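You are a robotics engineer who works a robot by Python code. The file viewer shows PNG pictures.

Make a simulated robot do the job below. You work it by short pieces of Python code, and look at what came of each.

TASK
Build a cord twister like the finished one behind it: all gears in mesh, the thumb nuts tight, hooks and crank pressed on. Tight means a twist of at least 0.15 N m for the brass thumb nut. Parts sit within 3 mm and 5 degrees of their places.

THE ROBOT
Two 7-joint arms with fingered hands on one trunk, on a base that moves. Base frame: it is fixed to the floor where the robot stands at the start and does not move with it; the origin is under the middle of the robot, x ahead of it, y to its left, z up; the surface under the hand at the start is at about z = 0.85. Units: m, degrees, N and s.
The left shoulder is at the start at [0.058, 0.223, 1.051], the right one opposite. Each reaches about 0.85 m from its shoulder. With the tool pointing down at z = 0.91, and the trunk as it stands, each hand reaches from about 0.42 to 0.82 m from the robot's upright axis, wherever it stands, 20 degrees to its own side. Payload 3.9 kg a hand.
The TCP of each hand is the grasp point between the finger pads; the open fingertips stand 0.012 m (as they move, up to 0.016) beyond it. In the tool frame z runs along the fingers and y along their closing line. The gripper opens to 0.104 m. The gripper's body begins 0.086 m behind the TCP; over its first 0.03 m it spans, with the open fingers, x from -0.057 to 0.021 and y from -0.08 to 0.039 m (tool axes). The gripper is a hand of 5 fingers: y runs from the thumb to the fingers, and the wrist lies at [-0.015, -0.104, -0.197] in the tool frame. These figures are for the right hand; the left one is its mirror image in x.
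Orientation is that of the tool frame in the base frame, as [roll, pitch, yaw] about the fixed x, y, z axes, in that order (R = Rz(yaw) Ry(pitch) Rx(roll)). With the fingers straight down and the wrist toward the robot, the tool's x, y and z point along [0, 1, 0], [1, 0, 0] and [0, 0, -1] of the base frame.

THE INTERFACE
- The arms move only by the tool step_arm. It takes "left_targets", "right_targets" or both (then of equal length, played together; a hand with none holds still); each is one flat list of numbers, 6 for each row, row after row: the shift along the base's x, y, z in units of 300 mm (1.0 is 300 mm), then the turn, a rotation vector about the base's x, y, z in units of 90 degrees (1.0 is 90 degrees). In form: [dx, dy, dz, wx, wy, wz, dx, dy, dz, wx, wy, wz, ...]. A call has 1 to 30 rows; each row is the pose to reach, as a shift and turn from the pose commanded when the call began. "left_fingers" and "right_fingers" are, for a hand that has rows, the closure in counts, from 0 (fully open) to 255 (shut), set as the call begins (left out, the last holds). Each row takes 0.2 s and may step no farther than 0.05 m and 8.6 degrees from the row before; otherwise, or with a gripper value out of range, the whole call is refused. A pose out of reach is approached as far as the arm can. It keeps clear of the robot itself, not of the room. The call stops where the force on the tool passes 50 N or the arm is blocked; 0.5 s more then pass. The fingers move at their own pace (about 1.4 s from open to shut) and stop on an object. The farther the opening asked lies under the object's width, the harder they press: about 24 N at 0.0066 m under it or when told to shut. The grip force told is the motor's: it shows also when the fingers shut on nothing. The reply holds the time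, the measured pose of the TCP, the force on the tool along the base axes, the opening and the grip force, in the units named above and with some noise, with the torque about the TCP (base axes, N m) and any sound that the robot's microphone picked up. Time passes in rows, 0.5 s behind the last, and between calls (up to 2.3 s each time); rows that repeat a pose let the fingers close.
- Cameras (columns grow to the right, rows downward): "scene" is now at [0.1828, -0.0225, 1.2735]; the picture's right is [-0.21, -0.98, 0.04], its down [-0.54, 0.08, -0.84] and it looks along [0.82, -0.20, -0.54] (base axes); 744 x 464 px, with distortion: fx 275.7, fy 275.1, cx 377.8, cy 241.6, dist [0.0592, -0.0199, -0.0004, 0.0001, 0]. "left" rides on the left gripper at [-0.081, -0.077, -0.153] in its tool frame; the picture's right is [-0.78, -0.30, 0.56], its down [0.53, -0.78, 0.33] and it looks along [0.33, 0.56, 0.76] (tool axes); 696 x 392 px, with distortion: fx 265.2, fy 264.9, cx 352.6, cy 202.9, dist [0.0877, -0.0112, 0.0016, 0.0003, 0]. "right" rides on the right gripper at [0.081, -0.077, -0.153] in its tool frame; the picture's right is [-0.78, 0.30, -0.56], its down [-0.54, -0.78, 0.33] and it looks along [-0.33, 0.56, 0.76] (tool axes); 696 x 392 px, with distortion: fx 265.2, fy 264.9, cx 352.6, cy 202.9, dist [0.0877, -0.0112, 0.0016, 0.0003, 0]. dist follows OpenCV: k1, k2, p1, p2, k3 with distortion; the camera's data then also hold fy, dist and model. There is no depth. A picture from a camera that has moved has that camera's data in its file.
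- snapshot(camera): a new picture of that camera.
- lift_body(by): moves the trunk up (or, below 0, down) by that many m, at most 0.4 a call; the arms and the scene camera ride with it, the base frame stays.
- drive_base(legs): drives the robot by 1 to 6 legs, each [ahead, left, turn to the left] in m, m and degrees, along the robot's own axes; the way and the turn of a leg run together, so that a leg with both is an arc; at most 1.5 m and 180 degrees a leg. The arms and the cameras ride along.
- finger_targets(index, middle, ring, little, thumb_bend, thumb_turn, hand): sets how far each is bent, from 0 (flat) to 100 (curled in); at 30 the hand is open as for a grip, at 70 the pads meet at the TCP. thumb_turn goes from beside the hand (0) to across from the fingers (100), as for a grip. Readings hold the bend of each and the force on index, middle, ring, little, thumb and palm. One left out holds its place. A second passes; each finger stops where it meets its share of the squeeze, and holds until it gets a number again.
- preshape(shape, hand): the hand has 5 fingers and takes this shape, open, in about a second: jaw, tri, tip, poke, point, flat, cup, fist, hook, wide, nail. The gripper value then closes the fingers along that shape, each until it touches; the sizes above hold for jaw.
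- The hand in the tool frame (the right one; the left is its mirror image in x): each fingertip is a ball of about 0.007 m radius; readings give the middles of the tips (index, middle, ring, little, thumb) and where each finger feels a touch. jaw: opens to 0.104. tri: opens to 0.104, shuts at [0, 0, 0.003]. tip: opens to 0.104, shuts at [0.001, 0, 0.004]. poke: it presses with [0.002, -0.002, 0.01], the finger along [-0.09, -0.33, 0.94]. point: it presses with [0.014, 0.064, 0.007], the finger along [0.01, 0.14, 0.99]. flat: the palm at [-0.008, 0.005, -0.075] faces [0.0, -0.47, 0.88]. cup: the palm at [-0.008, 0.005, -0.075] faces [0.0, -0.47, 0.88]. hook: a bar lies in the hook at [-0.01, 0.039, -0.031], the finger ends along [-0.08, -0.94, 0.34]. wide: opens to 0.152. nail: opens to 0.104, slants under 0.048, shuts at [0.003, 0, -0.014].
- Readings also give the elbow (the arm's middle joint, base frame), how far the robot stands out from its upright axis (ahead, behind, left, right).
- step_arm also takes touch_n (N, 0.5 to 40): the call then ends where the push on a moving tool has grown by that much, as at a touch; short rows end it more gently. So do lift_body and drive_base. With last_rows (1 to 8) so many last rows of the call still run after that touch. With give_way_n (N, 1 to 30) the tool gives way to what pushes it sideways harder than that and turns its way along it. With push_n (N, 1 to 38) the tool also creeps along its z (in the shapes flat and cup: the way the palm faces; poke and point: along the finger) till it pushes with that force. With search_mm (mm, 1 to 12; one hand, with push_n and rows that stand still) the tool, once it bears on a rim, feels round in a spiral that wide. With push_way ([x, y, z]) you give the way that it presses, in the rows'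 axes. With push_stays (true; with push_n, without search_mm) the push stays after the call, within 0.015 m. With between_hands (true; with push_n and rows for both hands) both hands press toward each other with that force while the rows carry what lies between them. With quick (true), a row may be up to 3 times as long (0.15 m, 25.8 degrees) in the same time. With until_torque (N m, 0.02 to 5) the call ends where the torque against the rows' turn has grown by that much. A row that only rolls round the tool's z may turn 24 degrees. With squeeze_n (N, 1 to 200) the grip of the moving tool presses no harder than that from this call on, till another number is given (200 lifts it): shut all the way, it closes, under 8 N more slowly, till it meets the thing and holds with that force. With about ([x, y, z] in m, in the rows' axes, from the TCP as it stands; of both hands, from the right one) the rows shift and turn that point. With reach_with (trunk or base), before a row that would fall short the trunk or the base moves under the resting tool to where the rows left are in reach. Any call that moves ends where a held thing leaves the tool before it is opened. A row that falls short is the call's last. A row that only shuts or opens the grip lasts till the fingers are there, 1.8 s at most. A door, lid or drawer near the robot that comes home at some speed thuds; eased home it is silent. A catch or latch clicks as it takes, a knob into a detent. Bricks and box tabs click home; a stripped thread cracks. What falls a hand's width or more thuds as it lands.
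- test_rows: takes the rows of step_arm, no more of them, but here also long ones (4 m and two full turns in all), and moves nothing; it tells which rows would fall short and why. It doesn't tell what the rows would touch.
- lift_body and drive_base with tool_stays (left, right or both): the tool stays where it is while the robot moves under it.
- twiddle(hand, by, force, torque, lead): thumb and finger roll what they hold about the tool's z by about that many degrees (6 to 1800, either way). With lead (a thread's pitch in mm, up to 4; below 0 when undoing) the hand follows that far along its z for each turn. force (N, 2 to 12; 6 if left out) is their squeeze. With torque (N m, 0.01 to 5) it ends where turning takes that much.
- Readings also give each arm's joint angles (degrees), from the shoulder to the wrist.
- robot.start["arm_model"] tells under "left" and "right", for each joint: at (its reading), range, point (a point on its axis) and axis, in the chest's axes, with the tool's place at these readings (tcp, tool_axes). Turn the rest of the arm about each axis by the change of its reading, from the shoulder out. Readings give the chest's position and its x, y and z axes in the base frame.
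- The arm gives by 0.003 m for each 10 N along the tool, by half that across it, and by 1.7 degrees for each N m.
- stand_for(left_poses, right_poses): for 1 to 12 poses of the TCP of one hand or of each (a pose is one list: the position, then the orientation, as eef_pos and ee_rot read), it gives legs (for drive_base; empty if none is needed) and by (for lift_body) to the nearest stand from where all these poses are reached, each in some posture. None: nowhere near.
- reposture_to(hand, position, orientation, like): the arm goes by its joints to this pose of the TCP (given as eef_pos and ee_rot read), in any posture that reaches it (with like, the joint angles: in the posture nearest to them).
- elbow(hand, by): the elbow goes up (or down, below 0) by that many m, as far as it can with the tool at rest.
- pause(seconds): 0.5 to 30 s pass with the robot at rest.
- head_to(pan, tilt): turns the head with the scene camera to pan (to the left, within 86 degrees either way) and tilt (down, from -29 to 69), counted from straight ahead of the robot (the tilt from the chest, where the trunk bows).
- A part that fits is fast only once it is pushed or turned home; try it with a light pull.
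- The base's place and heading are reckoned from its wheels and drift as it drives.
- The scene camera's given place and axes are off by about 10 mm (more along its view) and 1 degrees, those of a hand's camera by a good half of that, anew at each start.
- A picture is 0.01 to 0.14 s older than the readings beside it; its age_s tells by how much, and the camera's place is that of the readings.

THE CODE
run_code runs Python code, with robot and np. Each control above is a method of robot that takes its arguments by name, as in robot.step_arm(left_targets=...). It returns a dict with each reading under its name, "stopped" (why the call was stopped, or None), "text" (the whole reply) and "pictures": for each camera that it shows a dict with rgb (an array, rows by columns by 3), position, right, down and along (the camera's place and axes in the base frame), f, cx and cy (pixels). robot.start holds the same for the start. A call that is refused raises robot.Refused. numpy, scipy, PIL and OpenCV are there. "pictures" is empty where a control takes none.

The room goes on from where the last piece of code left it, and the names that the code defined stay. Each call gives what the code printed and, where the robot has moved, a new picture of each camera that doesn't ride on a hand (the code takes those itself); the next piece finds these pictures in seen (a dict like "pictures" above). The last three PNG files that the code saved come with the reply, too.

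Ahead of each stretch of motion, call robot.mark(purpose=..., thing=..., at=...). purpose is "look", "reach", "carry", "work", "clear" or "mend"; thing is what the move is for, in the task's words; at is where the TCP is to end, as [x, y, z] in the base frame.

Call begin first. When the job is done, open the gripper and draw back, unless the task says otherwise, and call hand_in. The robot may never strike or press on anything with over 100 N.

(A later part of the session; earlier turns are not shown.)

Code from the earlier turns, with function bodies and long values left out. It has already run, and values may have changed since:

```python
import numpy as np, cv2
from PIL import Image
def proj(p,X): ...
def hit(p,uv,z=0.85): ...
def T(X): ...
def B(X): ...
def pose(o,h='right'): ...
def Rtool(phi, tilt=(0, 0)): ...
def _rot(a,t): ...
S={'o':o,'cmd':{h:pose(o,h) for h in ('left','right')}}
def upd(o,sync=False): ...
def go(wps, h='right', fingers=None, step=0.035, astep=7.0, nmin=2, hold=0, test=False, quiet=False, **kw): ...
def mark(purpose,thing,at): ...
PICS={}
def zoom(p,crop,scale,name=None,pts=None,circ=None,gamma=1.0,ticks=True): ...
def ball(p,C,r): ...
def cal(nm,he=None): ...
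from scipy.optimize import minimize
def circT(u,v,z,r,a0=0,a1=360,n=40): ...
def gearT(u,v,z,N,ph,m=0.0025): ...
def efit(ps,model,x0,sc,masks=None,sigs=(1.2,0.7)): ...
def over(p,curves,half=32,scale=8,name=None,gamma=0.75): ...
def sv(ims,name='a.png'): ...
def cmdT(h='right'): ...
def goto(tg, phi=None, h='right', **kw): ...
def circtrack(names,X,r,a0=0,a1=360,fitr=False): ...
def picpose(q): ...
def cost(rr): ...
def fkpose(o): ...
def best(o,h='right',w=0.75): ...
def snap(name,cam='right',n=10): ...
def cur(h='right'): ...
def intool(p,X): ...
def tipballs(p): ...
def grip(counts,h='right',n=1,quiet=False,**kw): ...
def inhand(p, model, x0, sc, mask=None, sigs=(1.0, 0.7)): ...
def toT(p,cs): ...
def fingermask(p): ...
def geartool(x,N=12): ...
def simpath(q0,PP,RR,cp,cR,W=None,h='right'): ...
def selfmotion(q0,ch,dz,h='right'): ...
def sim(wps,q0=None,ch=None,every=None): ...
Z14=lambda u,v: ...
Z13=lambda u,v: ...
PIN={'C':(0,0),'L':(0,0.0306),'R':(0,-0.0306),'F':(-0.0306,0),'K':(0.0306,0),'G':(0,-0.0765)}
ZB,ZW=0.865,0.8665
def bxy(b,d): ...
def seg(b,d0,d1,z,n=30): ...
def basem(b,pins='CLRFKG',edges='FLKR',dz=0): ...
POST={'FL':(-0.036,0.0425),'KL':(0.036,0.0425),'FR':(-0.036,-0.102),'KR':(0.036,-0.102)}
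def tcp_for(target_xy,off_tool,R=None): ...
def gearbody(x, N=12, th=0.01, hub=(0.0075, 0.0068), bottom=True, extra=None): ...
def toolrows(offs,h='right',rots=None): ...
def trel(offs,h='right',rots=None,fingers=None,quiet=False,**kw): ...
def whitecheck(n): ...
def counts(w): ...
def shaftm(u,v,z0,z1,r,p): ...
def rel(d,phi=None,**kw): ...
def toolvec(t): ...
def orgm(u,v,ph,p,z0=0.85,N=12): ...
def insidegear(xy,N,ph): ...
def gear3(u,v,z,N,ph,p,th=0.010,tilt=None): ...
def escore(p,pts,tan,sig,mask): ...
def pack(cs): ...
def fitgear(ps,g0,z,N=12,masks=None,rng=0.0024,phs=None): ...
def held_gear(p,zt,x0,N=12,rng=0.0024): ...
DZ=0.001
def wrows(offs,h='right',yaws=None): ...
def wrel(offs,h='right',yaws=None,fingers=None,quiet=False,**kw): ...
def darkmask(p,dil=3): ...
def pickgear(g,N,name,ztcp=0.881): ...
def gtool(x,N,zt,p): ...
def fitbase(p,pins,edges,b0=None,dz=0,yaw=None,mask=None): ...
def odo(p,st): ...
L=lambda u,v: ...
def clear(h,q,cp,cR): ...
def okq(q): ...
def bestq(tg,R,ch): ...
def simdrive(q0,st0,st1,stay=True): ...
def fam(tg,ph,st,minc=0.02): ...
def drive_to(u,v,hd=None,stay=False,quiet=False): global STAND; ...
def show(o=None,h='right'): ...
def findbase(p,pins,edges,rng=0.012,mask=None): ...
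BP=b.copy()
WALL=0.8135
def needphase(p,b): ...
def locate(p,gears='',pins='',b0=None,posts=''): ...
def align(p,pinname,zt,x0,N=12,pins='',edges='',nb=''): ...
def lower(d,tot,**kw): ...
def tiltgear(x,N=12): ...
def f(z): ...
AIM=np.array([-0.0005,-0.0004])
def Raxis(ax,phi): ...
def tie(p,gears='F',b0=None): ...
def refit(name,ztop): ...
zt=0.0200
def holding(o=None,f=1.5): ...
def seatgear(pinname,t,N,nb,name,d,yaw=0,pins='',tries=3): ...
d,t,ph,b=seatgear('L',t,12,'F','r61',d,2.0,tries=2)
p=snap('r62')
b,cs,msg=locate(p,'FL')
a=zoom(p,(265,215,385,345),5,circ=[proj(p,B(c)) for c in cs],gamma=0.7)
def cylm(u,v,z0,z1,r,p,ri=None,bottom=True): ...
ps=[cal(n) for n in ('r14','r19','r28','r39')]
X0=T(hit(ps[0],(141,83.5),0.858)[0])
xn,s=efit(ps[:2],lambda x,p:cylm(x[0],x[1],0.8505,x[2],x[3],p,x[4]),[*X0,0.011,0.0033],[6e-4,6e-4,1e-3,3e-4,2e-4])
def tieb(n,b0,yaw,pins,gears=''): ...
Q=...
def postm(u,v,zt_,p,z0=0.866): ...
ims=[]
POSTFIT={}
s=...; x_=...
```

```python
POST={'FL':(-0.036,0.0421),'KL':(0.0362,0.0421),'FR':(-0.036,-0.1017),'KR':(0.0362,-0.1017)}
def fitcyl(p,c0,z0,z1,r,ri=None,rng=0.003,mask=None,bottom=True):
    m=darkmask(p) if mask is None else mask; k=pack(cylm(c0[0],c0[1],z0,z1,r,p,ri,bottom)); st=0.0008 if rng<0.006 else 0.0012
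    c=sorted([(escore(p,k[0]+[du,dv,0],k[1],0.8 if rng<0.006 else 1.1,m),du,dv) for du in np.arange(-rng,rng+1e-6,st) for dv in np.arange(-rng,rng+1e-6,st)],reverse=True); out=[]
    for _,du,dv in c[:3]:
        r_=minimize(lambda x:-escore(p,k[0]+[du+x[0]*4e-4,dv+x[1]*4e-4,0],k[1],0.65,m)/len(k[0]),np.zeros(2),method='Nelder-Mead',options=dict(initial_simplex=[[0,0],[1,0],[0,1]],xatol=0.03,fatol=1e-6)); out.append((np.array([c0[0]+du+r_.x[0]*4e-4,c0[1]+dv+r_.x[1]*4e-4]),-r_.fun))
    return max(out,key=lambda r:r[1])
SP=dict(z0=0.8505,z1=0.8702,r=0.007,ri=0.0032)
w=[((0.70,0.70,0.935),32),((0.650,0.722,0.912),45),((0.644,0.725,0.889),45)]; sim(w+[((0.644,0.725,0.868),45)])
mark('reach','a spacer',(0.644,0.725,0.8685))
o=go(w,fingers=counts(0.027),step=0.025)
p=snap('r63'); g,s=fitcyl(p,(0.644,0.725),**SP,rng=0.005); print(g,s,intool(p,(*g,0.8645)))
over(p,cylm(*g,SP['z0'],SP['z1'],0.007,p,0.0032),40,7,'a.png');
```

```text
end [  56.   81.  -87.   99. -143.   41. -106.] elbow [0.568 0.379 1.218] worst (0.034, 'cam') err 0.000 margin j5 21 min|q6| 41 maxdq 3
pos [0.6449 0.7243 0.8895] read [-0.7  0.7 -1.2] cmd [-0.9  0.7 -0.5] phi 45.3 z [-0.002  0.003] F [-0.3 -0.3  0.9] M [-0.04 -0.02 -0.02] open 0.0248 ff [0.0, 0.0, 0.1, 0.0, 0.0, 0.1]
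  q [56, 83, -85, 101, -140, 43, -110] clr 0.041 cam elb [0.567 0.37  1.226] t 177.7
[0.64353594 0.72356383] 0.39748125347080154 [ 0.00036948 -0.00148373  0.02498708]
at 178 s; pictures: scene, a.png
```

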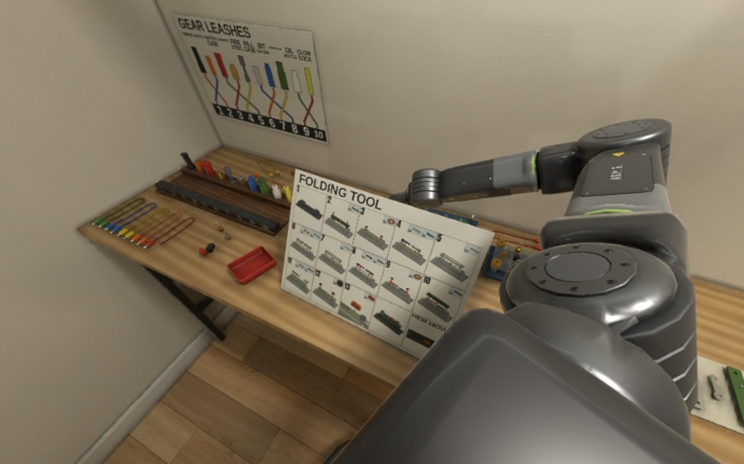

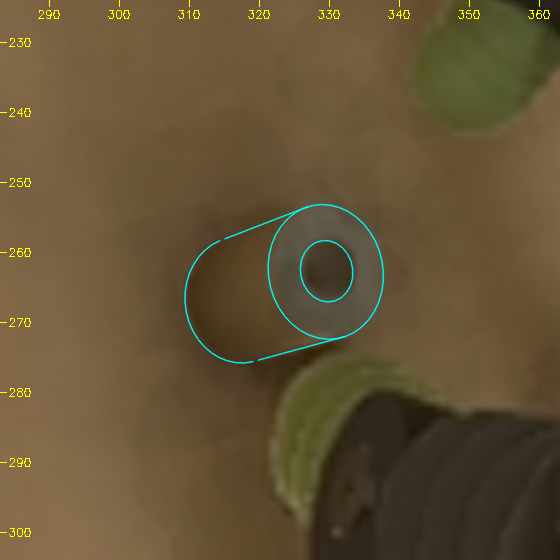

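```python
def pickcyl(g,D,name,ztcp,sq=6,tolx=0.001,step=0.008):
    p=cal(name[0]); t=intool(p,(*g,ztcp-0.004)); d=toolvec([t[0]-AIM[0],t[1]-AIM[1],0]); dz=ztcp-cur()[2]
    o=go([(cmdT()+[d[0],d[1],dz*0.4],None),(cmdT()+[d[0],d[1],dz],None)],step=step,touch_n=3)
    p=snap(name[1]); g,s=fitcyl(p,g,**D); t=intool(p,(*g,ztcp-0.004)); print(g,round(s,2),t)
    mk=lambda p,g:cylm(*g,D['z0'],D['z1'],D['r'],p,D.get('ri'),D.get('bottom',True))
    ims=[over(p,mk(p,g),36,7)]; ok=False; zt=None
    if s>0.2 and not o['stopped'] and np.hypot(t[0]-AIM[0],t[1]-AIM[1])<0.004:
        if abs(t[0]-AIM[0])>tolx or abs(t[1]-AIM[1])>0.002:
            d=toolvec([t[0]-AIM[0],t[1]-AIM[1],0])*0.9; d[2]=0; o=wrel([d,d],quiet=True); p=snap(name[1]); g,s=fitcyl(p,g,**D); t=intool(p,(*g,ztcp-0.004)); print(g,round(s,2),t)
        if s>0.2 and abs(t[0]-AIM[0])<1.8*tolx:
            o=grip(255,squeeze_n=sq); print(o['right_fingertips'][0],o['right_fingertips'][4],o.get('right_touch')); ok=holding()
            p=snap(name[2]); g,s=fitcyl(p,g,**D); ims.append(over(p,mk(p,g),36,7))
            zs=[T(PICS[n]['pose'][0])[2] for n in name[1:]]+[pose(PICS[n]['o'])[0][2]+0.0006 for n in name[1:]]; zt=np.mean(zs)-D['z1']; print('top below tcp',round(zt,4),intool(p,(*g,D['z1'])),round(s,2))
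    sv(ims); return g,ok,p,zt
g,ok,p,zt=pickcyl(g,SP,('r63','r64','r65'),0.868)
```

```text
pos [0.642  0.7245 0.8691] read [-0.8  1.9 -1.1] cmd [ 0.6  0.4 -1.6] phi 45.3 z [-0.001  0.003] F [-0.4 -0.2 -0.6] M [0.02 0.01 0.  ] open 0.0248 ff [0.0, 0.0, 0.1, 0.1, 0.0, 0.0]
  q [54, 81, -85, 100, -143, 41, -106] clr 0.043 fore elb [0.567 0.376 1.218] t 179.2
[0.640745   0.72437686] 0.27 [ 0.00082806 -0.00099891  0.00507816]
[0.63914676 0.72419474] 0.28 [ 0.00132048 -0.00186456  0.00572826]
at 180 s; pictures: scene, a.png
```

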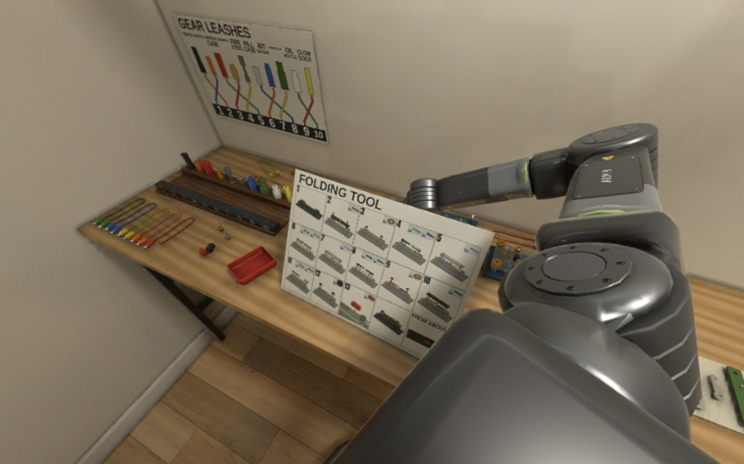

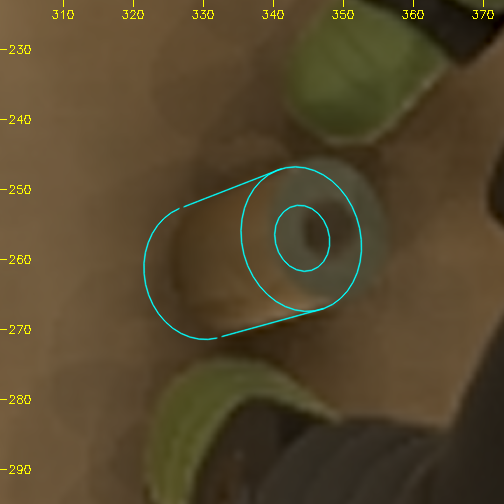

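```python
def handgeo(p,dil=3):
    P,R=p['pose']; im=p['f32']; r,g_,b_=im[...,0],im[...,1],im[...,2]
    m=((g_>0.96*r)&(b_<0.56*g_)&(r>0.8*g_)).astype(np.uint8); m=cv2.morphologyEx(m,cv2.MORPH_OPEN,np.ones((3,3),np.uint8))
    ft=np.array(p['o']['right_fingertips']); th=ft[4]; ix=ft[0]
    def cap(a,b,r0,r1):
        pts=np.vstack([ball(p,P+R@np.array(a),r0),ball(p,P+R@np.array(b),r1)]); cv2.fillConvexPoly(m,cv2.convexHull(pts.round().astype(np.int32)),1)
    ip=[0,-0.034+0.62*(th[1]+0.0244),-0.018]; cap(th,ip,0.0068,0.0085); mp=[-0.001,-0.043+0.3*(th[1]+0.0244),-0.045]; cap(ip,mp,0.0085,0.0095); cap(mp,[-0.01,-0.03,-0.08],0.011,0.02)
    dip=[0,0.034+0.85*(ix[1]-0.0243),-0.009]; cap(dip,[0,0.0415+0.55*(ix[1]-0.0243),-0.032],0.0065,0.008)
    cv2.fillPoly(m,[np.array([[372,250],[385,215],[410,170],[696,270],[696,392],[400,392],[372,330]])],1)
    return 1-cv2.dilate(m.astype(np.float32),np.ones((dil,dil)))
darkmask0=darkmask; darkmask=handgeo
p=cal('r64'); g,s=fitcyl(p,(0.6435,0.7236),**SP); print(g,s,intool(p,(*g,0.864)))
def showmask(p,crop,sc): q=dict(p); q['f32']=p['f32']*(0.6+0.4*handgeo(p,1))[...,None]+np.array([0,0,50])*(1-handgeo(p,1))[...,None]; return zoom(q,crop,sc,gamma=0.7)
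sv([over(p,cylm(*g,SP['z0'],SP['z1'],0.007,p,0.0032),36,7),showmask(p,(300,200,426,326),4),showmask(cal('r60'),(300,200,426,326),4)])
```

```text
[0.64406622 0.72394195] 0.48787799705032914 [-0.00234777  0.00142313  0.00572159]
at 180 s; pictures: a.png
```

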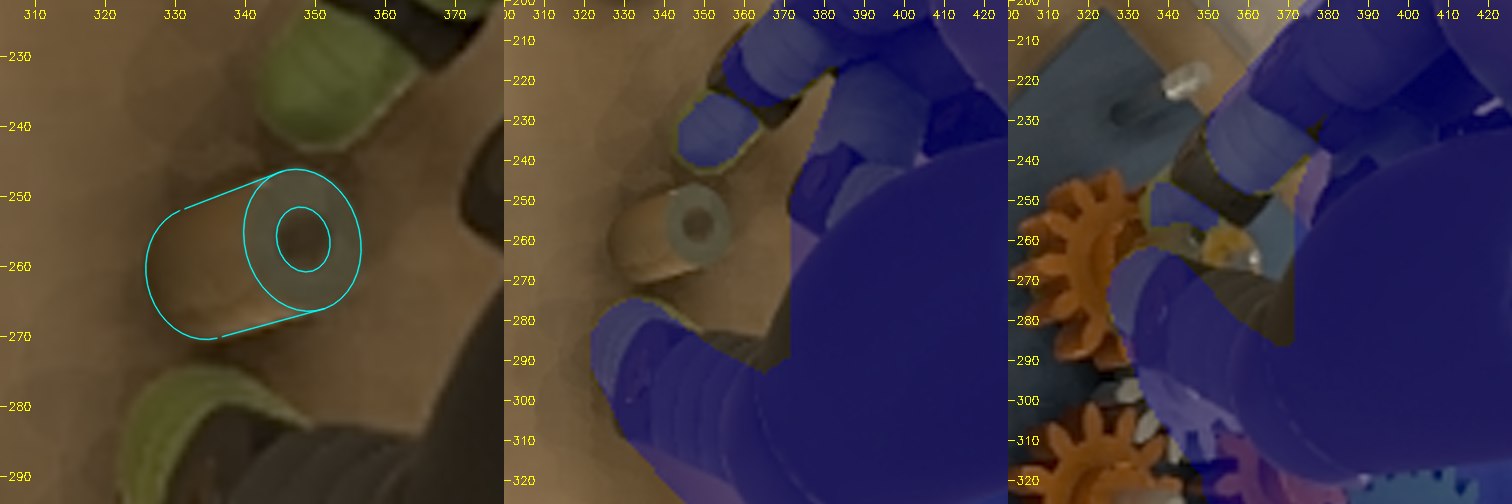

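```python
def handgeo(p,dil=3):
    P,R=p['pose']; im=p['f32']; r,g_,b_=im[...,0],im[...,1],im[...,2]
    m=((g_>0.96*r)&(b_<0.56*g_)&(r>0.8*g_)).astype(np.uint8); m=cv2.morphologyEx(m,cv2.MORPH_OPEN,np.ones((3,3),np.uint8))
    ft=np.array(p['o']['right_fingertips']); th=ft[4]; ix=ft[0]
    def cap(a,b,r0,r1):
        pts=np.vstack([ball(p,P+R@np.array(a),r0),ball(p,P+R@np.array(b),r1)]); cv2.fillConvexPoly(m,cv2.convexHull(pts.round().astype(np.int32)),1)
    ip=[0,-0.033+0.75*(th[1]+0.0244),-0.016]; cap(th,ip,0.0068,0.0082); mp=[-0.001,-0.037+0.5*(th[1]+0.0244),-0.045]; cap(ip,mp,0.0082,0.0095); cap(mp,[-0.008,-0.026,-0.08],0.011,0.018)
    dip=[0,0.034+0.95*(ix[1]-0.0243),-0.009]; cap(dip,[0,0.0415+0.55*(ix[1]-0.0243),-0.032],0.0068,0.008)
    cv2.fillPoly(m,[np.array([[372,250],[385,215],[410,170],[696,270],[696,392],[420,392],[410,325],[372,315]])],1)
    return 1-cv2.dilate(m.astype(np.float32),np.ones((dil,dil)))
darkmask=handgeo
def pickcyl(g,D,name,ztcp,sq=6,tolx=0.001,step=0.008):
    p=cal(name[0]); t=intool(p,(*g,ztcp-0.004)); d=toolvec([t[0]-AIM[0],t[1]-AIM[1],0]); dz=ztcp-cur()[2]
    o=go([(cmdT()+[d[0],d[1],dz*0.4],None),(cmdT()+[d[0],d[1],dz],None)],step=step,touch_n=3)
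    p=snap(name[1]); g,s=fitcyl(p,g,**D); t=intool(p,(*g,ztcp-0.004)); print(g,round(s,2),t)
    mk=lambda p,g:cylm(*g,D['z0'],D['z1'],D['r'],p,D.get('ri'),D.get('bottom',True))
    ims=[over(p,mk(p,g),32,7)]; ok=False; zt=None
    if s>0.33 and not o['stopped'] and np.hypot(t[0]-AIM[0],t[1]-AIM[1])<0.004:
        if abs(t[0]-AIM[0])>tolx or abs(t[1]-AIM[1])>0.002:
            d=toolvec([t[0]-AIM[0],t[1]-AIM[1],0])*0.9; d[2]=0; o=wrel([d,d],quiet=True); p=snap(name[1]); g,s=fitcyl(p,g,**D); t=intool(p,(*g,ztcp-0.004)); print(g,round(s,2),t)
        if s>0.33 and abs(t[0]-AIM[0])<1.8*tolx:
            o=grip(255,squeeze_n=sq); print(o['right_fingertips'][0],o['right_fingertips'][4],o.get('right_touch')); ok=holding()
            p=snap(name[2]); g,s=fitcyl(p,g,**D); ims.append(over(p,mk(p,g),32,7))
            zs=[T(PICS[n]['pose'][0])[2] for n in name[1:]]+[pose(PICS[n]['o'])[0][2]+0.0006 for n in name[1:]]; zt=np.mean(zs)-D['z1']; print('top below tcp',round(zt,4),intool(p,(*g,D['z1'])),round(s,2))
    sv(ims); return g,ok,p,zt
g,ok,p,zt=pickcyl(g,SP,('r64','r65','r66'),0.8682)
```

```text
pos [0.6433 0.7251 0.8683] read [-0.2  2.1 -0.6] cmd [ 0.7  0.2 -2.4] phi 45.2 z [-0.002  0.002] F [ 0.9 -0.7  0.7] M [ 0.01  0.03 -0.01] open 0.0248 ff [0.0, 0.0, 0.0, 0.0, 0.0, 0.0]
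  q [54, 81, -85, 99, -143, 41, -107] clr 0.044 fore elb [0.567 0.377 1.217] t 180.7
[0.64417562 0.72372014] 0.47 [-0.00161797 -0.00039474  0.00414391]
[0.64439882 0.72296276] 0.48 [-0.00060904 -0.00114507  0.00308678]
pos [0.645  0.7246 0.8678] read [ 0.   0.1 -1.9] cmd [-0.3  0.  -1.8] phi 45.3 z [-0.001  0.003] F [-0.8  0.4 -0.1] M [0.02 0.01 0.  ] open 0.0118 ff [0.1, 0.0, 0.0, 0.0, 0.0, 0.0]
  q [54, 81, -85, 99, -143, 40, -107] clr 0.045 fore elb [0.567 0.377 1.217] t 182.3
[0.002, 0.0044, 0.0021] [0.0014, -0.0095, 0.0009] None
top below tcp -0.0032 [ 0.01703519 -0.0032201  -0.00233284] 0.23
at 182 s; pictures: scene, a.png
```

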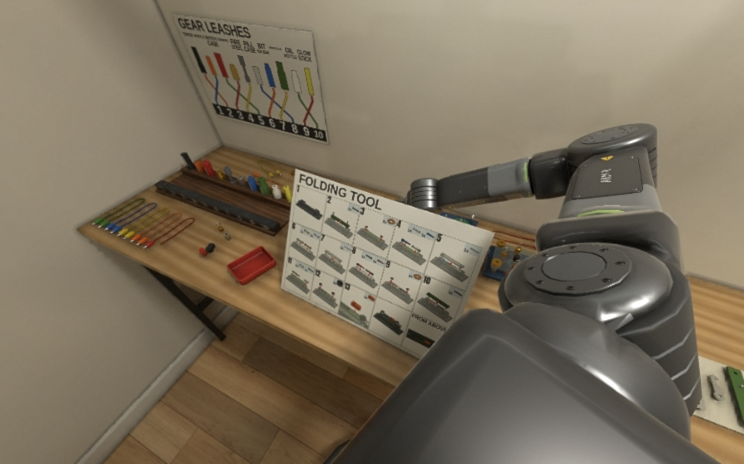

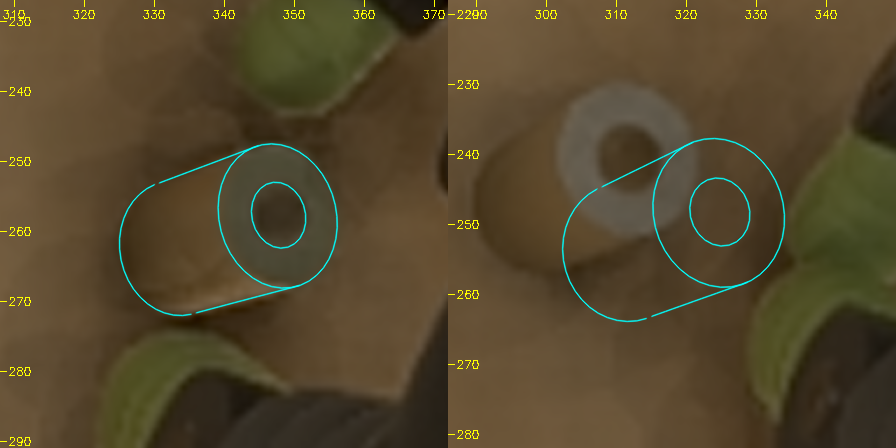

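```python
p=cal('r66'); g,s=fitcyl(p,T(hit(p,(311.3,240.6),0.8702)[0]),**SP); print(g,s)
mark('mend','a spacer',(*g,0.868))
o=rel([-0.003,0.003,0.03],None,step=0.015,quiet=True)
o=upd(robot.preshape(shape='tri',hand='right')); print(o['right_fingertips'],o['right_opening'])
w=[((g[0],g[1],0.89),55)]; sim(w+[((g[0],g[1],0.868),55)])
o=go([(np.array(w[0][0])+cmdT()-cur(),55)],fingers=counts(0.028),step=0.008,astep=2.5); print(o['right_fingertips'])
p=snap('r67'); g,s=fitcyl(p,g,**SP); print(g,s,intool(p,(*g,0.8645)))
P,R=p['pose']; tips=np.array(p['o']['right_fingertips'])@R.T+P
zoom(p,(290,190,420,320),6,'a.png',circ=[proj(p,B(c)) for c in cylm(*g,SP['z0'],SP['z1'],0.007,p,0.0032)]+[ball(p,c,0.0065) for c in tips],gamma=0.7);
```

```text
[0.62328481 0.74157194] 0.5099135115895043
[[0.0075, 0.0557, 0.0035], [-0.0099, 0.0559, 0.0047], [-0.0239, -0.0075, -0.0568], [-0.0354, -0.0076, -0.0623], [-0.0001, -0.0571, 0.0026]] 0.0973
  end [  55.   80.  -86.   99. -140.   37. -117.] elbow [0.568 0.383 1.214] worst (0.024, 'cam') err 0.000 margin j5 23 min|q6| 37 maxdq 4
pos [0.6213 0.7416 0.8903] read [-0.4  0.3 -1.4] cmd [ 1.4  1.2 -2.2] phi 55.3 z [0.    0.003] F [0.2 0.3 0.3] M [-0.01 -0.02 -0.04] open 0.0273 ff [0.0, 0.0, 0.0, 0.1, 0.0, 0.0]
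  q [56, 82, -84, 102, -137, 39, -119] clr 0.021 cam elb [0.567 0.375 1.222] t 185.9
[[0.0083, 0.0216, 0.0039], [-0.0097, 0.0211, 0.0038], [-0.0246, -0.0073, -0.0558], [-0.0354, -0.0076, -0.0623], [-0.0003, -0.0223, 0.0033]]
[0.62325811 0.74224065] 0.5525661432790134 [-0.00124096  0.00159098  0.02577699]
at 186 s; pictures: scene, a.png
```

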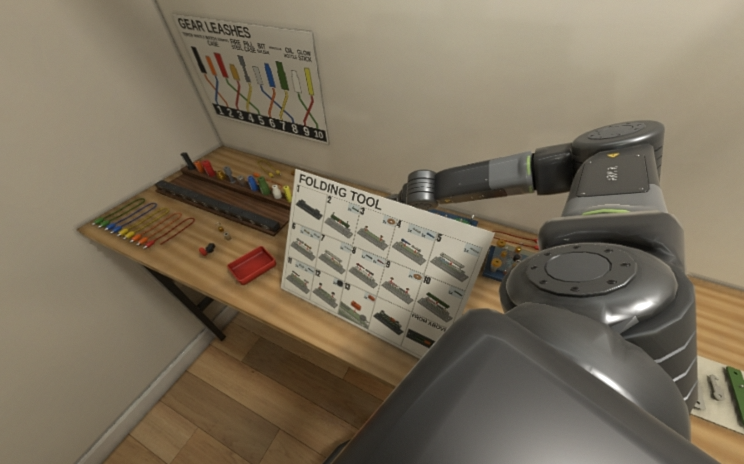

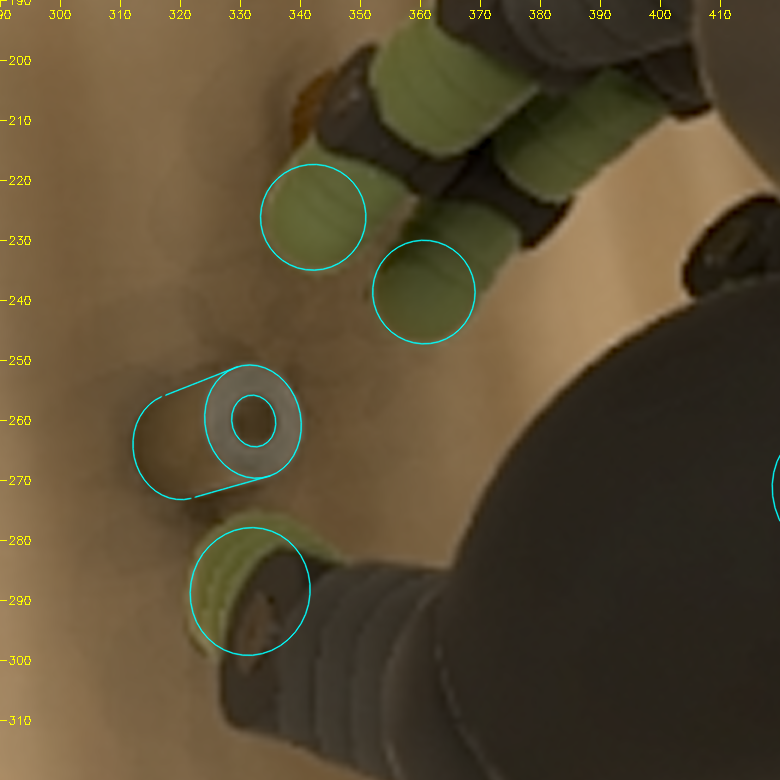

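```python
AIM_TIP=np.array([-0.0005,-0.0004]); AIM_TRI=np.array([-0.0009,0.0010]); AIM=AIM_TRI
g,ok,p,zt=pickcyl(g,SP,('r67','r68','r69'),0.868,sq=6,tolx=0.0015); print(S['o']['right_fingertips'])
```

```text
pos [0.6233 0.7411 0.867 ] read [-0.5  1.1 -1.5] cmd [ 0.   1.9 -1.2] phi 55.1 z [0.    0.003] F [-0.2 -0.3  0. ] M [ 0.    0.   -0.02] open 0.0271 ff [0.0, 0.0, 0.0, 0.1, 0.0, 0.1]
  q [54, 80, -85, 99, -140, 36, -116] clr 0.035 cam elb [0.567 0.382 1.214] t 187.4
[0.62375911 0.74150633] 0.58 [-0.00016004  0.00062635  0.00303637]
pos [0.6227 0.7417 0.8667] read [-0.   0.7 -1.3] cmd [ 0.6  1.3 -0.9] phi 55.2 z [-0.     0.003] F [-0.8 -0.1 -0.6] M [-0.   -0.03  0.01] open 0.0054 ff [2.7, 2.0, 0.0, 0.0, 4.2, 0.1]
  q [54, 80, -85, 99, -140, 36, -116] clr 0.034 cam elb [0.567 0.383 1.213] t 188.8
[0.009, 0.009, 0.0038] [0.0004, -0.0109, 0.0026] [[0.0047, 0.0056, 0.0046], [-0.0044, 0.0058, 0.0033], None, None, [0.0007, -0.0047, 0.003]]
top below tcp -0.0037 [-0.00149798  0.0020527  -0.00345335] 0.31
[[0.009, 0.009, 0.0038], [-0.0093, 0.0088, 0.0041], [-0.0253, -0.0071, -0.0569], [-0.0364, -0.0084, -0.0648], [0.0004, -0.0109, 0.0026]]
at 189 s; pictures: scene, a.png
```

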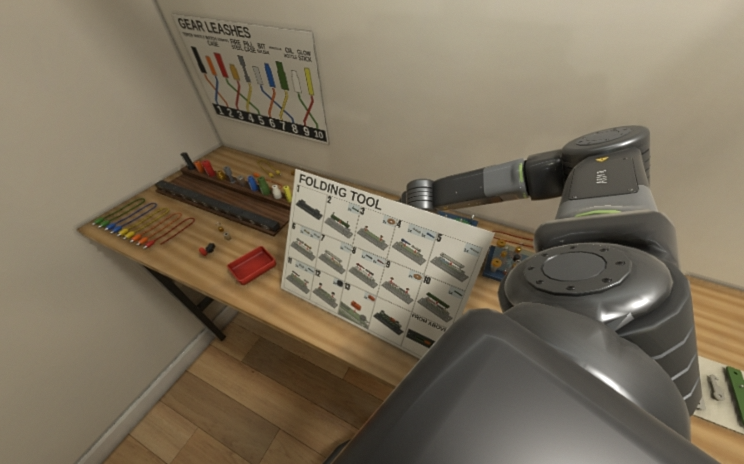

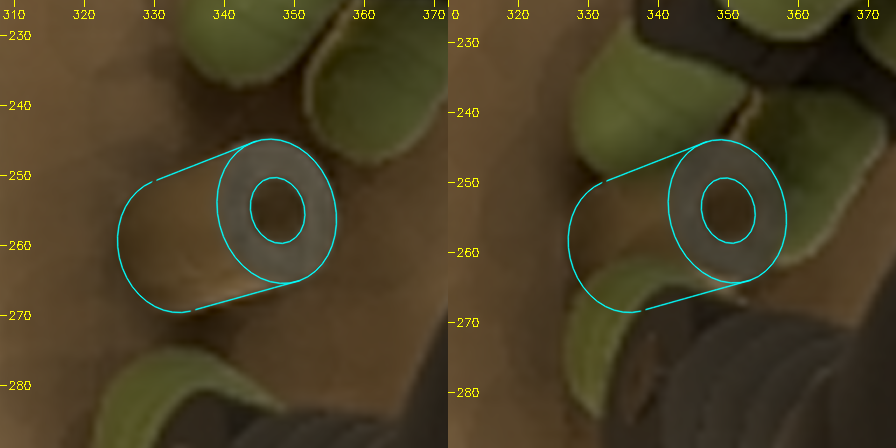

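```python
def holding(o=None,f=1.2): o=o or S['o']; ff=o['right_finger forces']; return ff[0]+ff[1]>f and ff[4]>f
def held_cyl(p,zt,x0,D,rng=0.0016):
    P,R=p['pose']; X=T(P+R@np.array([x0[0],x0[1],zt])); h=D['z1']-D['z0']; g,s=fitcyl(p,X,X[2]-h,X[2],D['r'],D.get('ri'),rng=rng,bottom=D.get('bottom',True))
    return intool(p,(*g,X[2])),s,cylm(*g,X[2]-h,X[2],D['r'],p,D.get('ri'),D.get('bottom',True))
def fitpost(p,c,mask,ztop=0.900,z0=0.866):
    k=pack(postm(c[0],c[1],ztop,p,z0)); best_=max([minimize(lambda x:-escore(p,k[0]+[x[0]*4e-4,x[1]*4e-4,0],k[1],0.7,mask)/len(k[0]),x0,method='Nelder-Mead',options=dict(initial_simplex=np.vstack([x0,x0+np.eye(2)]),xatol=0.03,fatol=1e-6)) for x0 in np.array([[0,0],[2,2],[-2,2],[2,-2],[-2,-2.]])],key=lambda r:-r.fun)
    return np.array(c)+best_.x*4e-4,-best_.fun
def curvemask(p,cs,dil=3):
    m=np.zeros((392,696),np.uint8); cv2.fillConvexPoly(m,cv2.convexHull(np.vstack([proj(p,B(c)) for c in cs]).round().astype(np.int32)),1); return 1-cv2.dilate(m.astype(np.float32),np.ones((dil,dil)))
def alignc(p,post,zt,t,D,nb,pins='',otherposts=()):
    t,s,cv=held_cyl(p,zt,t,D); b,cs,msg=locate(p,nb,pins) if (nb or pins) else (BP,[],''); P,R=p['pose']; G=T(P+R@t); m=darkmask(p)*curvemask(p,cv); c=bxy(b,POST[post])
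    for k in (post,)+tuple(otherposts):
        ck=bxy(b,POST[k]); c2,s2=fitpost(p,ck,m); cs+=postm(*c2,0.9,p); msg+=' post%s%s s%.2f'%(k,((c2-ck)*1e3).round(1),s2)
        if k==post: cp_=c2
    d=c-G[:2]; print('base',b[:2].round(4),msg,'| held',t.round(4),round(s,2),'bottom z %.4f'%(G[2]-(D['z1']-D['z0'])),'MOVE',(d*1e3).round(2),'by post',((cp_-G[:2])*1e3).round(2))
    return d,cp_-G[:2],t,b,cv+cs
t=np.array([-0.0012,0.0018,zt]); tg=tcp_for(bxy(BP,POST['FL']),t,Rtool(25)); off=cmdT()-cur(); c=cur()
w=[((c[0]+0.002,c[1],0.89),None),((0.665,0.712,0.928),40),((tg[0]-0.004,tg[1]+0.003,0.932),27),((*tg,0.922),25)]; sim(w)
mark('carry','a spacer',(*tg,0.891))
o=go([(np.array(a)+off,b_) for a,b_ in w],step=0.02); print(o.get('right_touch'))
p=snap('r70'); d,dp,t,b,cs=alignc(p,'FL',zt,t,SP,'F')
zoom(p,(270,205,400,335),6,'a.png',circ=[proj(p,B(c)) for c in cs],gamma=0.7);
```

```text
end [  58.   87.  -82.  101. -137.   54.  -99.] elbow [0.563 0.348 1.242] worst (0.023, 'cam') err 0.000 margin j5 26 min|q6| 37 maxdq 3
pos [0.6952 0.6801 0.9228] read [ 0.1  1.  -1.5] cmd [ 0.2  0.7 -1.7] phi 25.0 z [ 0.003 -0.003] F [ 0.7 -0.1 -0.7] M [ 0.01 -0.    0.01] open 0.0056 ff [2.7, 2.7, 0.0, 0.0, 4.5, 0.0]
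  q [56, 87, -80, 101, -137, 54, -99] clr 0.068 fore elb [0.563 0.348 1.242] t 191.0
[[0.0052, 0.006, 0.0042], [-0.0059, 0.0046, 0.0043], None, None, [0.0006, -0.0045, 0.0023]]
base [0.7344 0.6381]  F[0.8 0.5] ph19.3 s0.33 postFL[-4.3  2. ] s0.38 | held [-0.0014  0.0022 -0.0037] 0.3 bottom z 0.9068 MOVE [-0.04 -0.11] by post [-4.36  1.9 ]
at 191 s; pictures: scene, a.png
```

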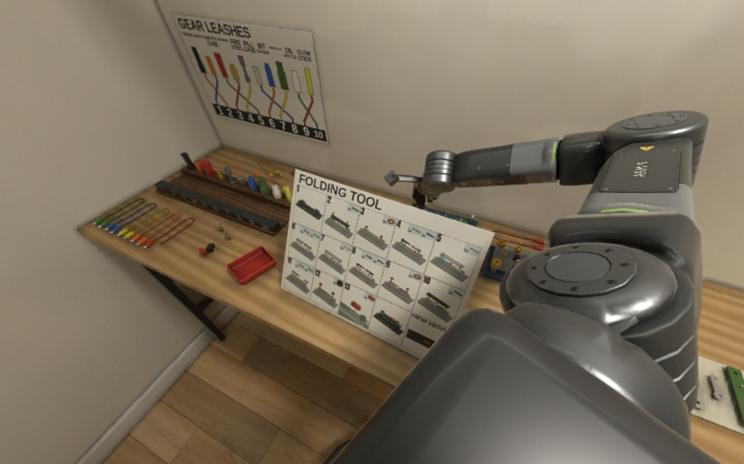

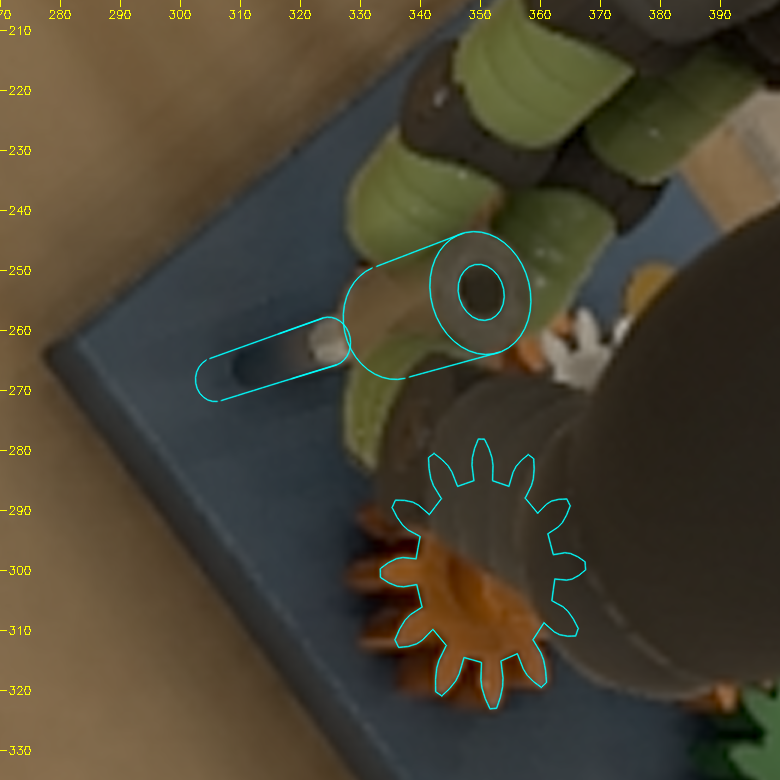

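```python
import inspect, time
show()
print(AIM, AIM_TRI, AIM_TIP, SP, BP, WALL, zt, t)
```

```text
pos [0.6952 0.6801 0.9228] read [ 0.1  1.  -1.5] cmd [ 0.2  0.7 -1.7] phi 25.0 z [ 0.003 -0.003] F [ 0.7 -0.1 -0.7] M [ 0.01 -0.    0.01] open 0.0056 ff [2.7, 2.7, 0.0, 0.0, 4.5, 0.0]
  q [56, 87, -80, 101, -137, 54, -99] clr 0.068 fore elb [0.563 0.348 1.242] t 191.0
[-0.0009  0.001 ] [-0.0009  0.001 ] [-0.0005 -0.0004] {'z0': 0.8505, 'z1': 0.8702, 'r': 0.007, 'ri': 0.0032} [0.7336 0.6376 0.9   ] 0.8135 -0.00372999589685008 [-0.00136963  0.00221233 -0.00372874]
at 191 s; pictures: none, as the robot has not moved
```

```python
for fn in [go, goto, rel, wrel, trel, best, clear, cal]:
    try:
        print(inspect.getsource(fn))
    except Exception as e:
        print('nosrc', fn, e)
p=snap('r71'); d,dp,t,b,cs=alignc(p,'FL',zt,t,SP,'LC')
zoom(p,(250,170,420,340),5,'a.png',circ=[proj(p,B(c)) for c in cs],gamma=0.7); Image.fromarray(p['rgb']).save('b.png')
```

```text
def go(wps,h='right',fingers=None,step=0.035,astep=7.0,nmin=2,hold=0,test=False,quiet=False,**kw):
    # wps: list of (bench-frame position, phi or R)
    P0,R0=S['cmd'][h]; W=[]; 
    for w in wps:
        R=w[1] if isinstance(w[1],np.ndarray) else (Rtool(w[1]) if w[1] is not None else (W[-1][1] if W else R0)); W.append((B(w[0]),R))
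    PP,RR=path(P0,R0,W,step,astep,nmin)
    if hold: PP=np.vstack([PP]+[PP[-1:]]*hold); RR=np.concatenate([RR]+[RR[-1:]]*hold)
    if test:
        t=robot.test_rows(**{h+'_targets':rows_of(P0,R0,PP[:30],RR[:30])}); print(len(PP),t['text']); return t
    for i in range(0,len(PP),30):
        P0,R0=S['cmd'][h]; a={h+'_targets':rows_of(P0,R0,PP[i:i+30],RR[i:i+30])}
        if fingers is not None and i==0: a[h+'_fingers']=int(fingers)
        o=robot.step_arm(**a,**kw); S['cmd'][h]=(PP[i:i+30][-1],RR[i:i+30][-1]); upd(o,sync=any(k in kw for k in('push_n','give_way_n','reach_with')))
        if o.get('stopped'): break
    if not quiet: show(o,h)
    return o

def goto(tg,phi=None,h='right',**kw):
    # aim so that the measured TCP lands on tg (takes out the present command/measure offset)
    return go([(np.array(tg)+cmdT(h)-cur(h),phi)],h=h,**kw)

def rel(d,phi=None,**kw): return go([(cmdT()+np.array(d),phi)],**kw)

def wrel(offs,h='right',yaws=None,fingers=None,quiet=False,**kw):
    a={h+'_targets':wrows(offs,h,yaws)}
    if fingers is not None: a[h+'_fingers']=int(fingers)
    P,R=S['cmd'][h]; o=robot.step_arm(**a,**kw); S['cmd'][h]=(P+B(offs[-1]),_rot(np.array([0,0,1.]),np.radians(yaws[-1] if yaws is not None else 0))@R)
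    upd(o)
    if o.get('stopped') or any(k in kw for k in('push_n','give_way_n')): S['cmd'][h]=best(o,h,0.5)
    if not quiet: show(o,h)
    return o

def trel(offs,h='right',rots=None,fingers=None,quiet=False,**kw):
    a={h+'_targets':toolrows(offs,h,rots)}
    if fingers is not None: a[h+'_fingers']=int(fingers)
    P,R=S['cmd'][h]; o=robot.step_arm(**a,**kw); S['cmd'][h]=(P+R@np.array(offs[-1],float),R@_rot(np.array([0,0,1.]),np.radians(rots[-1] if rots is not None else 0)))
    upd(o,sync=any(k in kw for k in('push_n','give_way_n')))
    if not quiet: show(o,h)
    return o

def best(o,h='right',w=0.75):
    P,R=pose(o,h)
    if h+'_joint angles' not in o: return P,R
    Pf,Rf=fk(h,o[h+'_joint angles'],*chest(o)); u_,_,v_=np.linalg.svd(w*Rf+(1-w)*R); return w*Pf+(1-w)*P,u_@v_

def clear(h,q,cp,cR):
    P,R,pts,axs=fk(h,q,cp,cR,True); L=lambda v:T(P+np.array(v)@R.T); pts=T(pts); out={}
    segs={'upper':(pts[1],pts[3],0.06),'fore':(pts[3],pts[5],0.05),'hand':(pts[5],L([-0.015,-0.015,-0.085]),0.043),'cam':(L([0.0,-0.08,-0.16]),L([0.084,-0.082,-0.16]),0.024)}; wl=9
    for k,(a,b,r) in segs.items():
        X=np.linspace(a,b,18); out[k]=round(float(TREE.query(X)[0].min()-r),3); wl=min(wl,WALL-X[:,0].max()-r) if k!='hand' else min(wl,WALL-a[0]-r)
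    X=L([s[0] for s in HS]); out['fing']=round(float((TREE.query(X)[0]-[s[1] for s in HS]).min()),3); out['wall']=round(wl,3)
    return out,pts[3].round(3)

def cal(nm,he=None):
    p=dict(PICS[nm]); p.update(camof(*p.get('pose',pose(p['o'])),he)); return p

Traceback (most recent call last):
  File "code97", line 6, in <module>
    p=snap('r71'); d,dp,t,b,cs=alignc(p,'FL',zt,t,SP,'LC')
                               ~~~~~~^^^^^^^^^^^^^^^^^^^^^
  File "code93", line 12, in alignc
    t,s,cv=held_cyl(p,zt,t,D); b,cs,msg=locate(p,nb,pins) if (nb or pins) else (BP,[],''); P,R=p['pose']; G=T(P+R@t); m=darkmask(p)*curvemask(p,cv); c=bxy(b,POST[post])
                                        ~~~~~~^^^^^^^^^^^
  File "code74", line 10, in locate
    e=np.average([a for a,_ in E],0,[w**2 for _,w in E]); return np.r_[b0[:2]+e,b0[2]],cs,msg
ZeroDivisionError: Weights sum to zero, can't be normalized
at 191 s; pictures: none, as the robot has not moved
```

```python
p=cal('r71'); Image.fromarray(cv2.resize(p['rgb'],None,fx=2,fy=2,interpolation=cv2.INTER_CUBIC)).save('b.png')
cs=[gearT(*bxy(BP,PIN[k]),0.878,24 if k=='G' else 12,19) for k in 'CLRFG']+postm(*bxy(BP,POST['FL']),0.9,p)
zoom(p,(220,150,420,350),5,'a.png',circ=[proj(p,B(c)) for c in cs],gamma=0.7)
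```

```text
at 191 s; pictures: b.png, a.png
```

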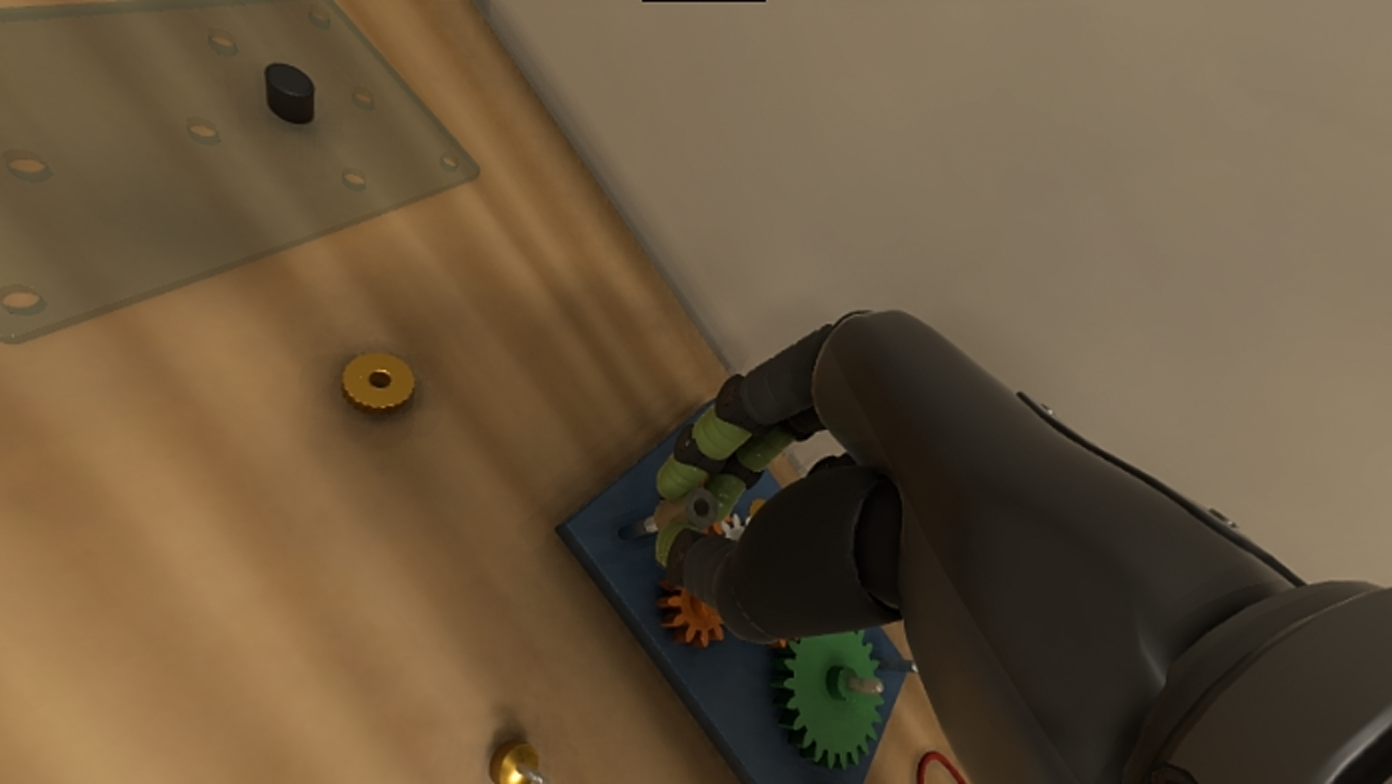

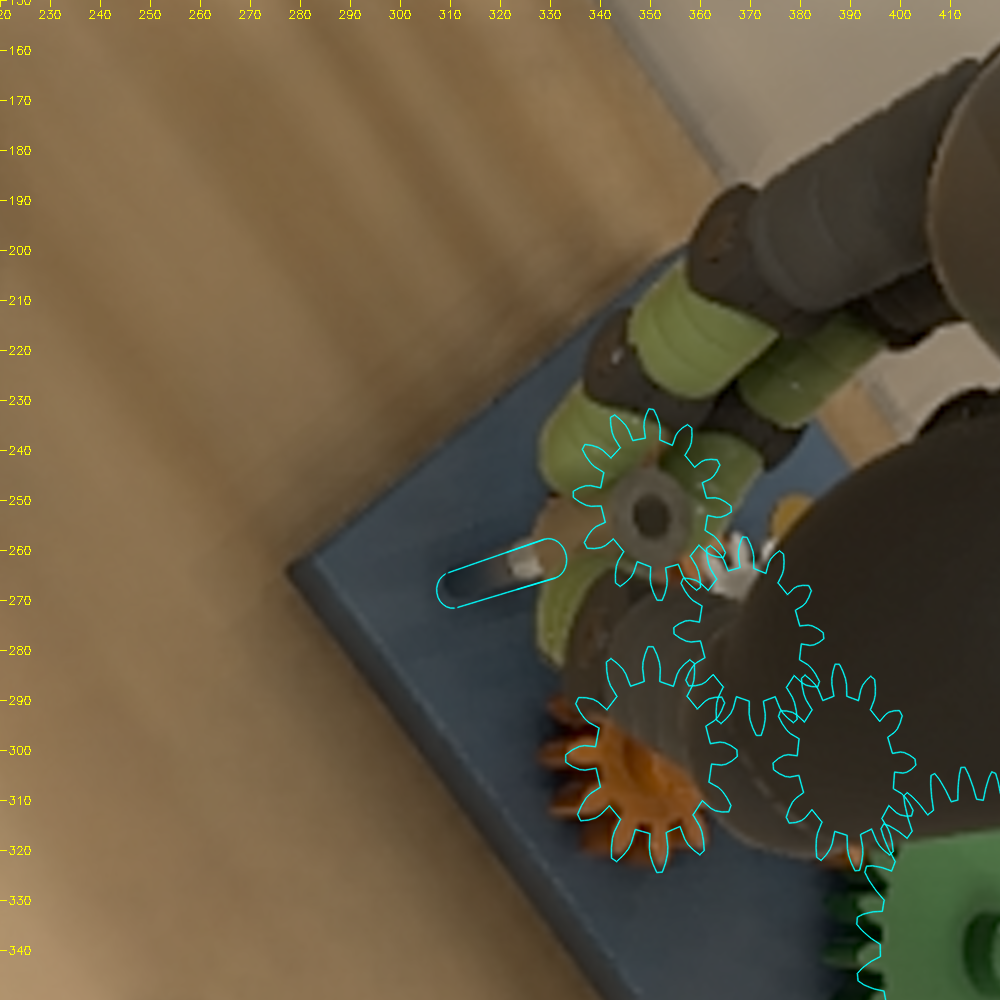

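```python
p=cal('r71'); d,dp,t,b,cs=alignc(p,'FL',zt,t,SP,'FG')
c=cur(); mark('carry','spacer',(c[0],c[1],0.891))
dd=np.array([d[0],d[1]])*0.7+toolvec([-0.0004,0,0])[:2]
o=wrel([(dd[0],dd[1],-z) for z in (0.002,0.004,0.0055,0.0065,0.0075,0.0085,0.0095,0.011,0.013)],touch_n=1.8); print(o.get('right_touch'))
p=snap('r72'); d,dp,t,b,cs=alignc(p,'FL',zt,t,SP,'FG')
zoom(p,(280,200,400,320),7,'a.png',circ=[proj(p,B(c)) for c in cs],gamma=0.7)
```

```text
base [0.7344 0.6381]  F[0.8 0.5] ph19.3 s0.33 G[0.5 0.1] ph14.4 s0.29 postFL[-4.3  2. ] s0.38 | held [-0.0014  0.0022 -0.0037] 0.3 bottom z 0.9068 MOVE [-0.04 -0.11] by post [-4.37  1.9 ]
pos [0.6947 0.6797 0.91  ] read [-0.2  0.  -1.9] cmd [ 0.9  0.7 -1.9] phi 25.1 z [-0.002  0.004] F [-0.3  0.1  0.5] M [0.02 0.03 0.  ] open 0.0042 ff [3.3, 2.8, 0.0, 0.0, 5.2, 0.0]
  q [55, 87, -81, 100, -138, 52, -98] clr 0.066 fore elb [0.564 0.351 1.238] t 193.3
[[0.0043, 0.0054, 0.0035], [-0.0058, 0.0052, 0.0039], None, None, [-0.0002, -0.0055, 0.0037]]
Traceback (most recent call last):
  File "code99", line 5, in <module>
    p=snap('r72'); d,dp,t,b,cs=alignc(p,'FL',zt,t,SP,'FG')
                               ~~~~~~^^^^^^^^^^^^^^^^^^^^^
  File "code93", line 12, in alignc
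    t,s,cv=held_cyl(p,zt,t,D); b,cs,msg=locate(p,nb,pins) if (nb or pins) else (BP,[],''); P,R=p['pose']; G=T(P+R@t); m=darkmask(p)*curvemask(p,cv); c=bxy(b,POST[post])
                                        ~~~~~~^^^^^^^^^^^
  File "code74", line 10, in locate
    e=np.average([a for a,_ in E],0,[w**2 for _,w in E]); return np.r_[b0[:2]+e,b0[2]],cs,msg
ZeroDivisionError: Weights sum to zero, can't be normalized
at 193 s; pictures: scene
```

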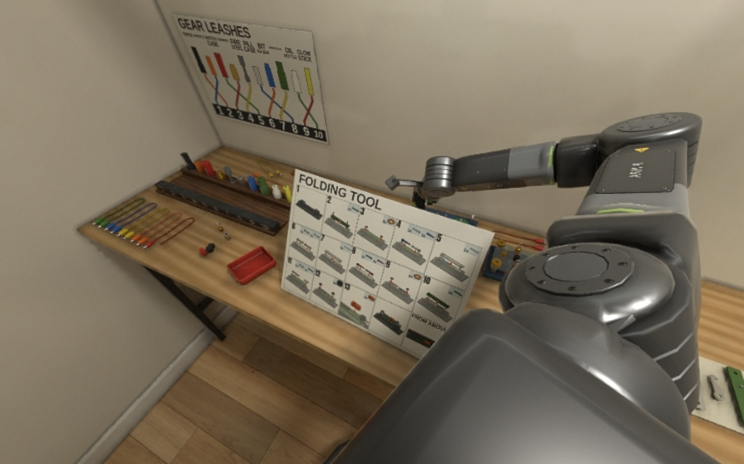

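```python
def locate(p,gears='',pins='',b0=None,posts=''):
    b0=BP if b0 is None else b0; E=[]; cs=[]; msg=''; m=darkmask(p)
    for k in gears:
        N=24 if k=='G' else 12; g_,s=fitgear([p],bxy(b0,PIN[k]),0.878,N,rng=0.0024); e=g_[:2]-bxy(b0,PIN[k]); cs+=[gearT(g_[0],g_[1],0.878,N,g_[2])]; msg+=' %s%s ph%.1f s%.2f'%(k,(e*1e3).round(1),g_[2],s)
        if s>0.26: E.append((e,s))
    for k in pins:
        c=bxy(b0,PIN[k]); x_,s=max([efit([p],lambda x,p:[circT(x[0],x[1],ZW+DZ,0.0082)],c+d_,[4e-4,4e-4],[m],sigs=(0.9,0.7)) for d_ in ([0,0],[.001,.001],[-.001,.001],[.001,-.001],[-.001,-.001])],key=lambda r:r[1]); e=x_-c; cs+=[circT(*x_,ZW+DZ,0.0082)]; msg+=' w%s%s s%.2f'%(k,(e*1e3).round(1),s)
        if s>0.25: E.append((e,s))
    if not E: return np.array(b0),cs,msg+' NOFIT'
    e=np.average([a for a,_ in E],0,[w**2 for _,w in E]); return np.r_[b0[:2]+e,b0[2]],cs,msg
p=cal('r72'); d,dp,t,b,cs=alignc(p,'FL',zt,t,SP,'FG')
sv([zoom(p,(280,200,380,320),7,circ=[proj(p,B(c)) for c in cs],gamma=0.7),zoom(p,(280,200,380,320),7,gamma=0.7)])
```

```text
base [0.7336 0.6376]  F[-0.8  1.5] ph21.9 s0.22 G[-0.9  0.8] ph14.6 s0.22 NOFIT postFL[0.7 0.6] s0.12 | held [-0.0012  0.0018 -0.0037] 0.29 bottom z 0.8940 MOVE [ 0.04 -0.2 ] by post [0.79 0.38]
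at 193 s; pictures: a.png
```

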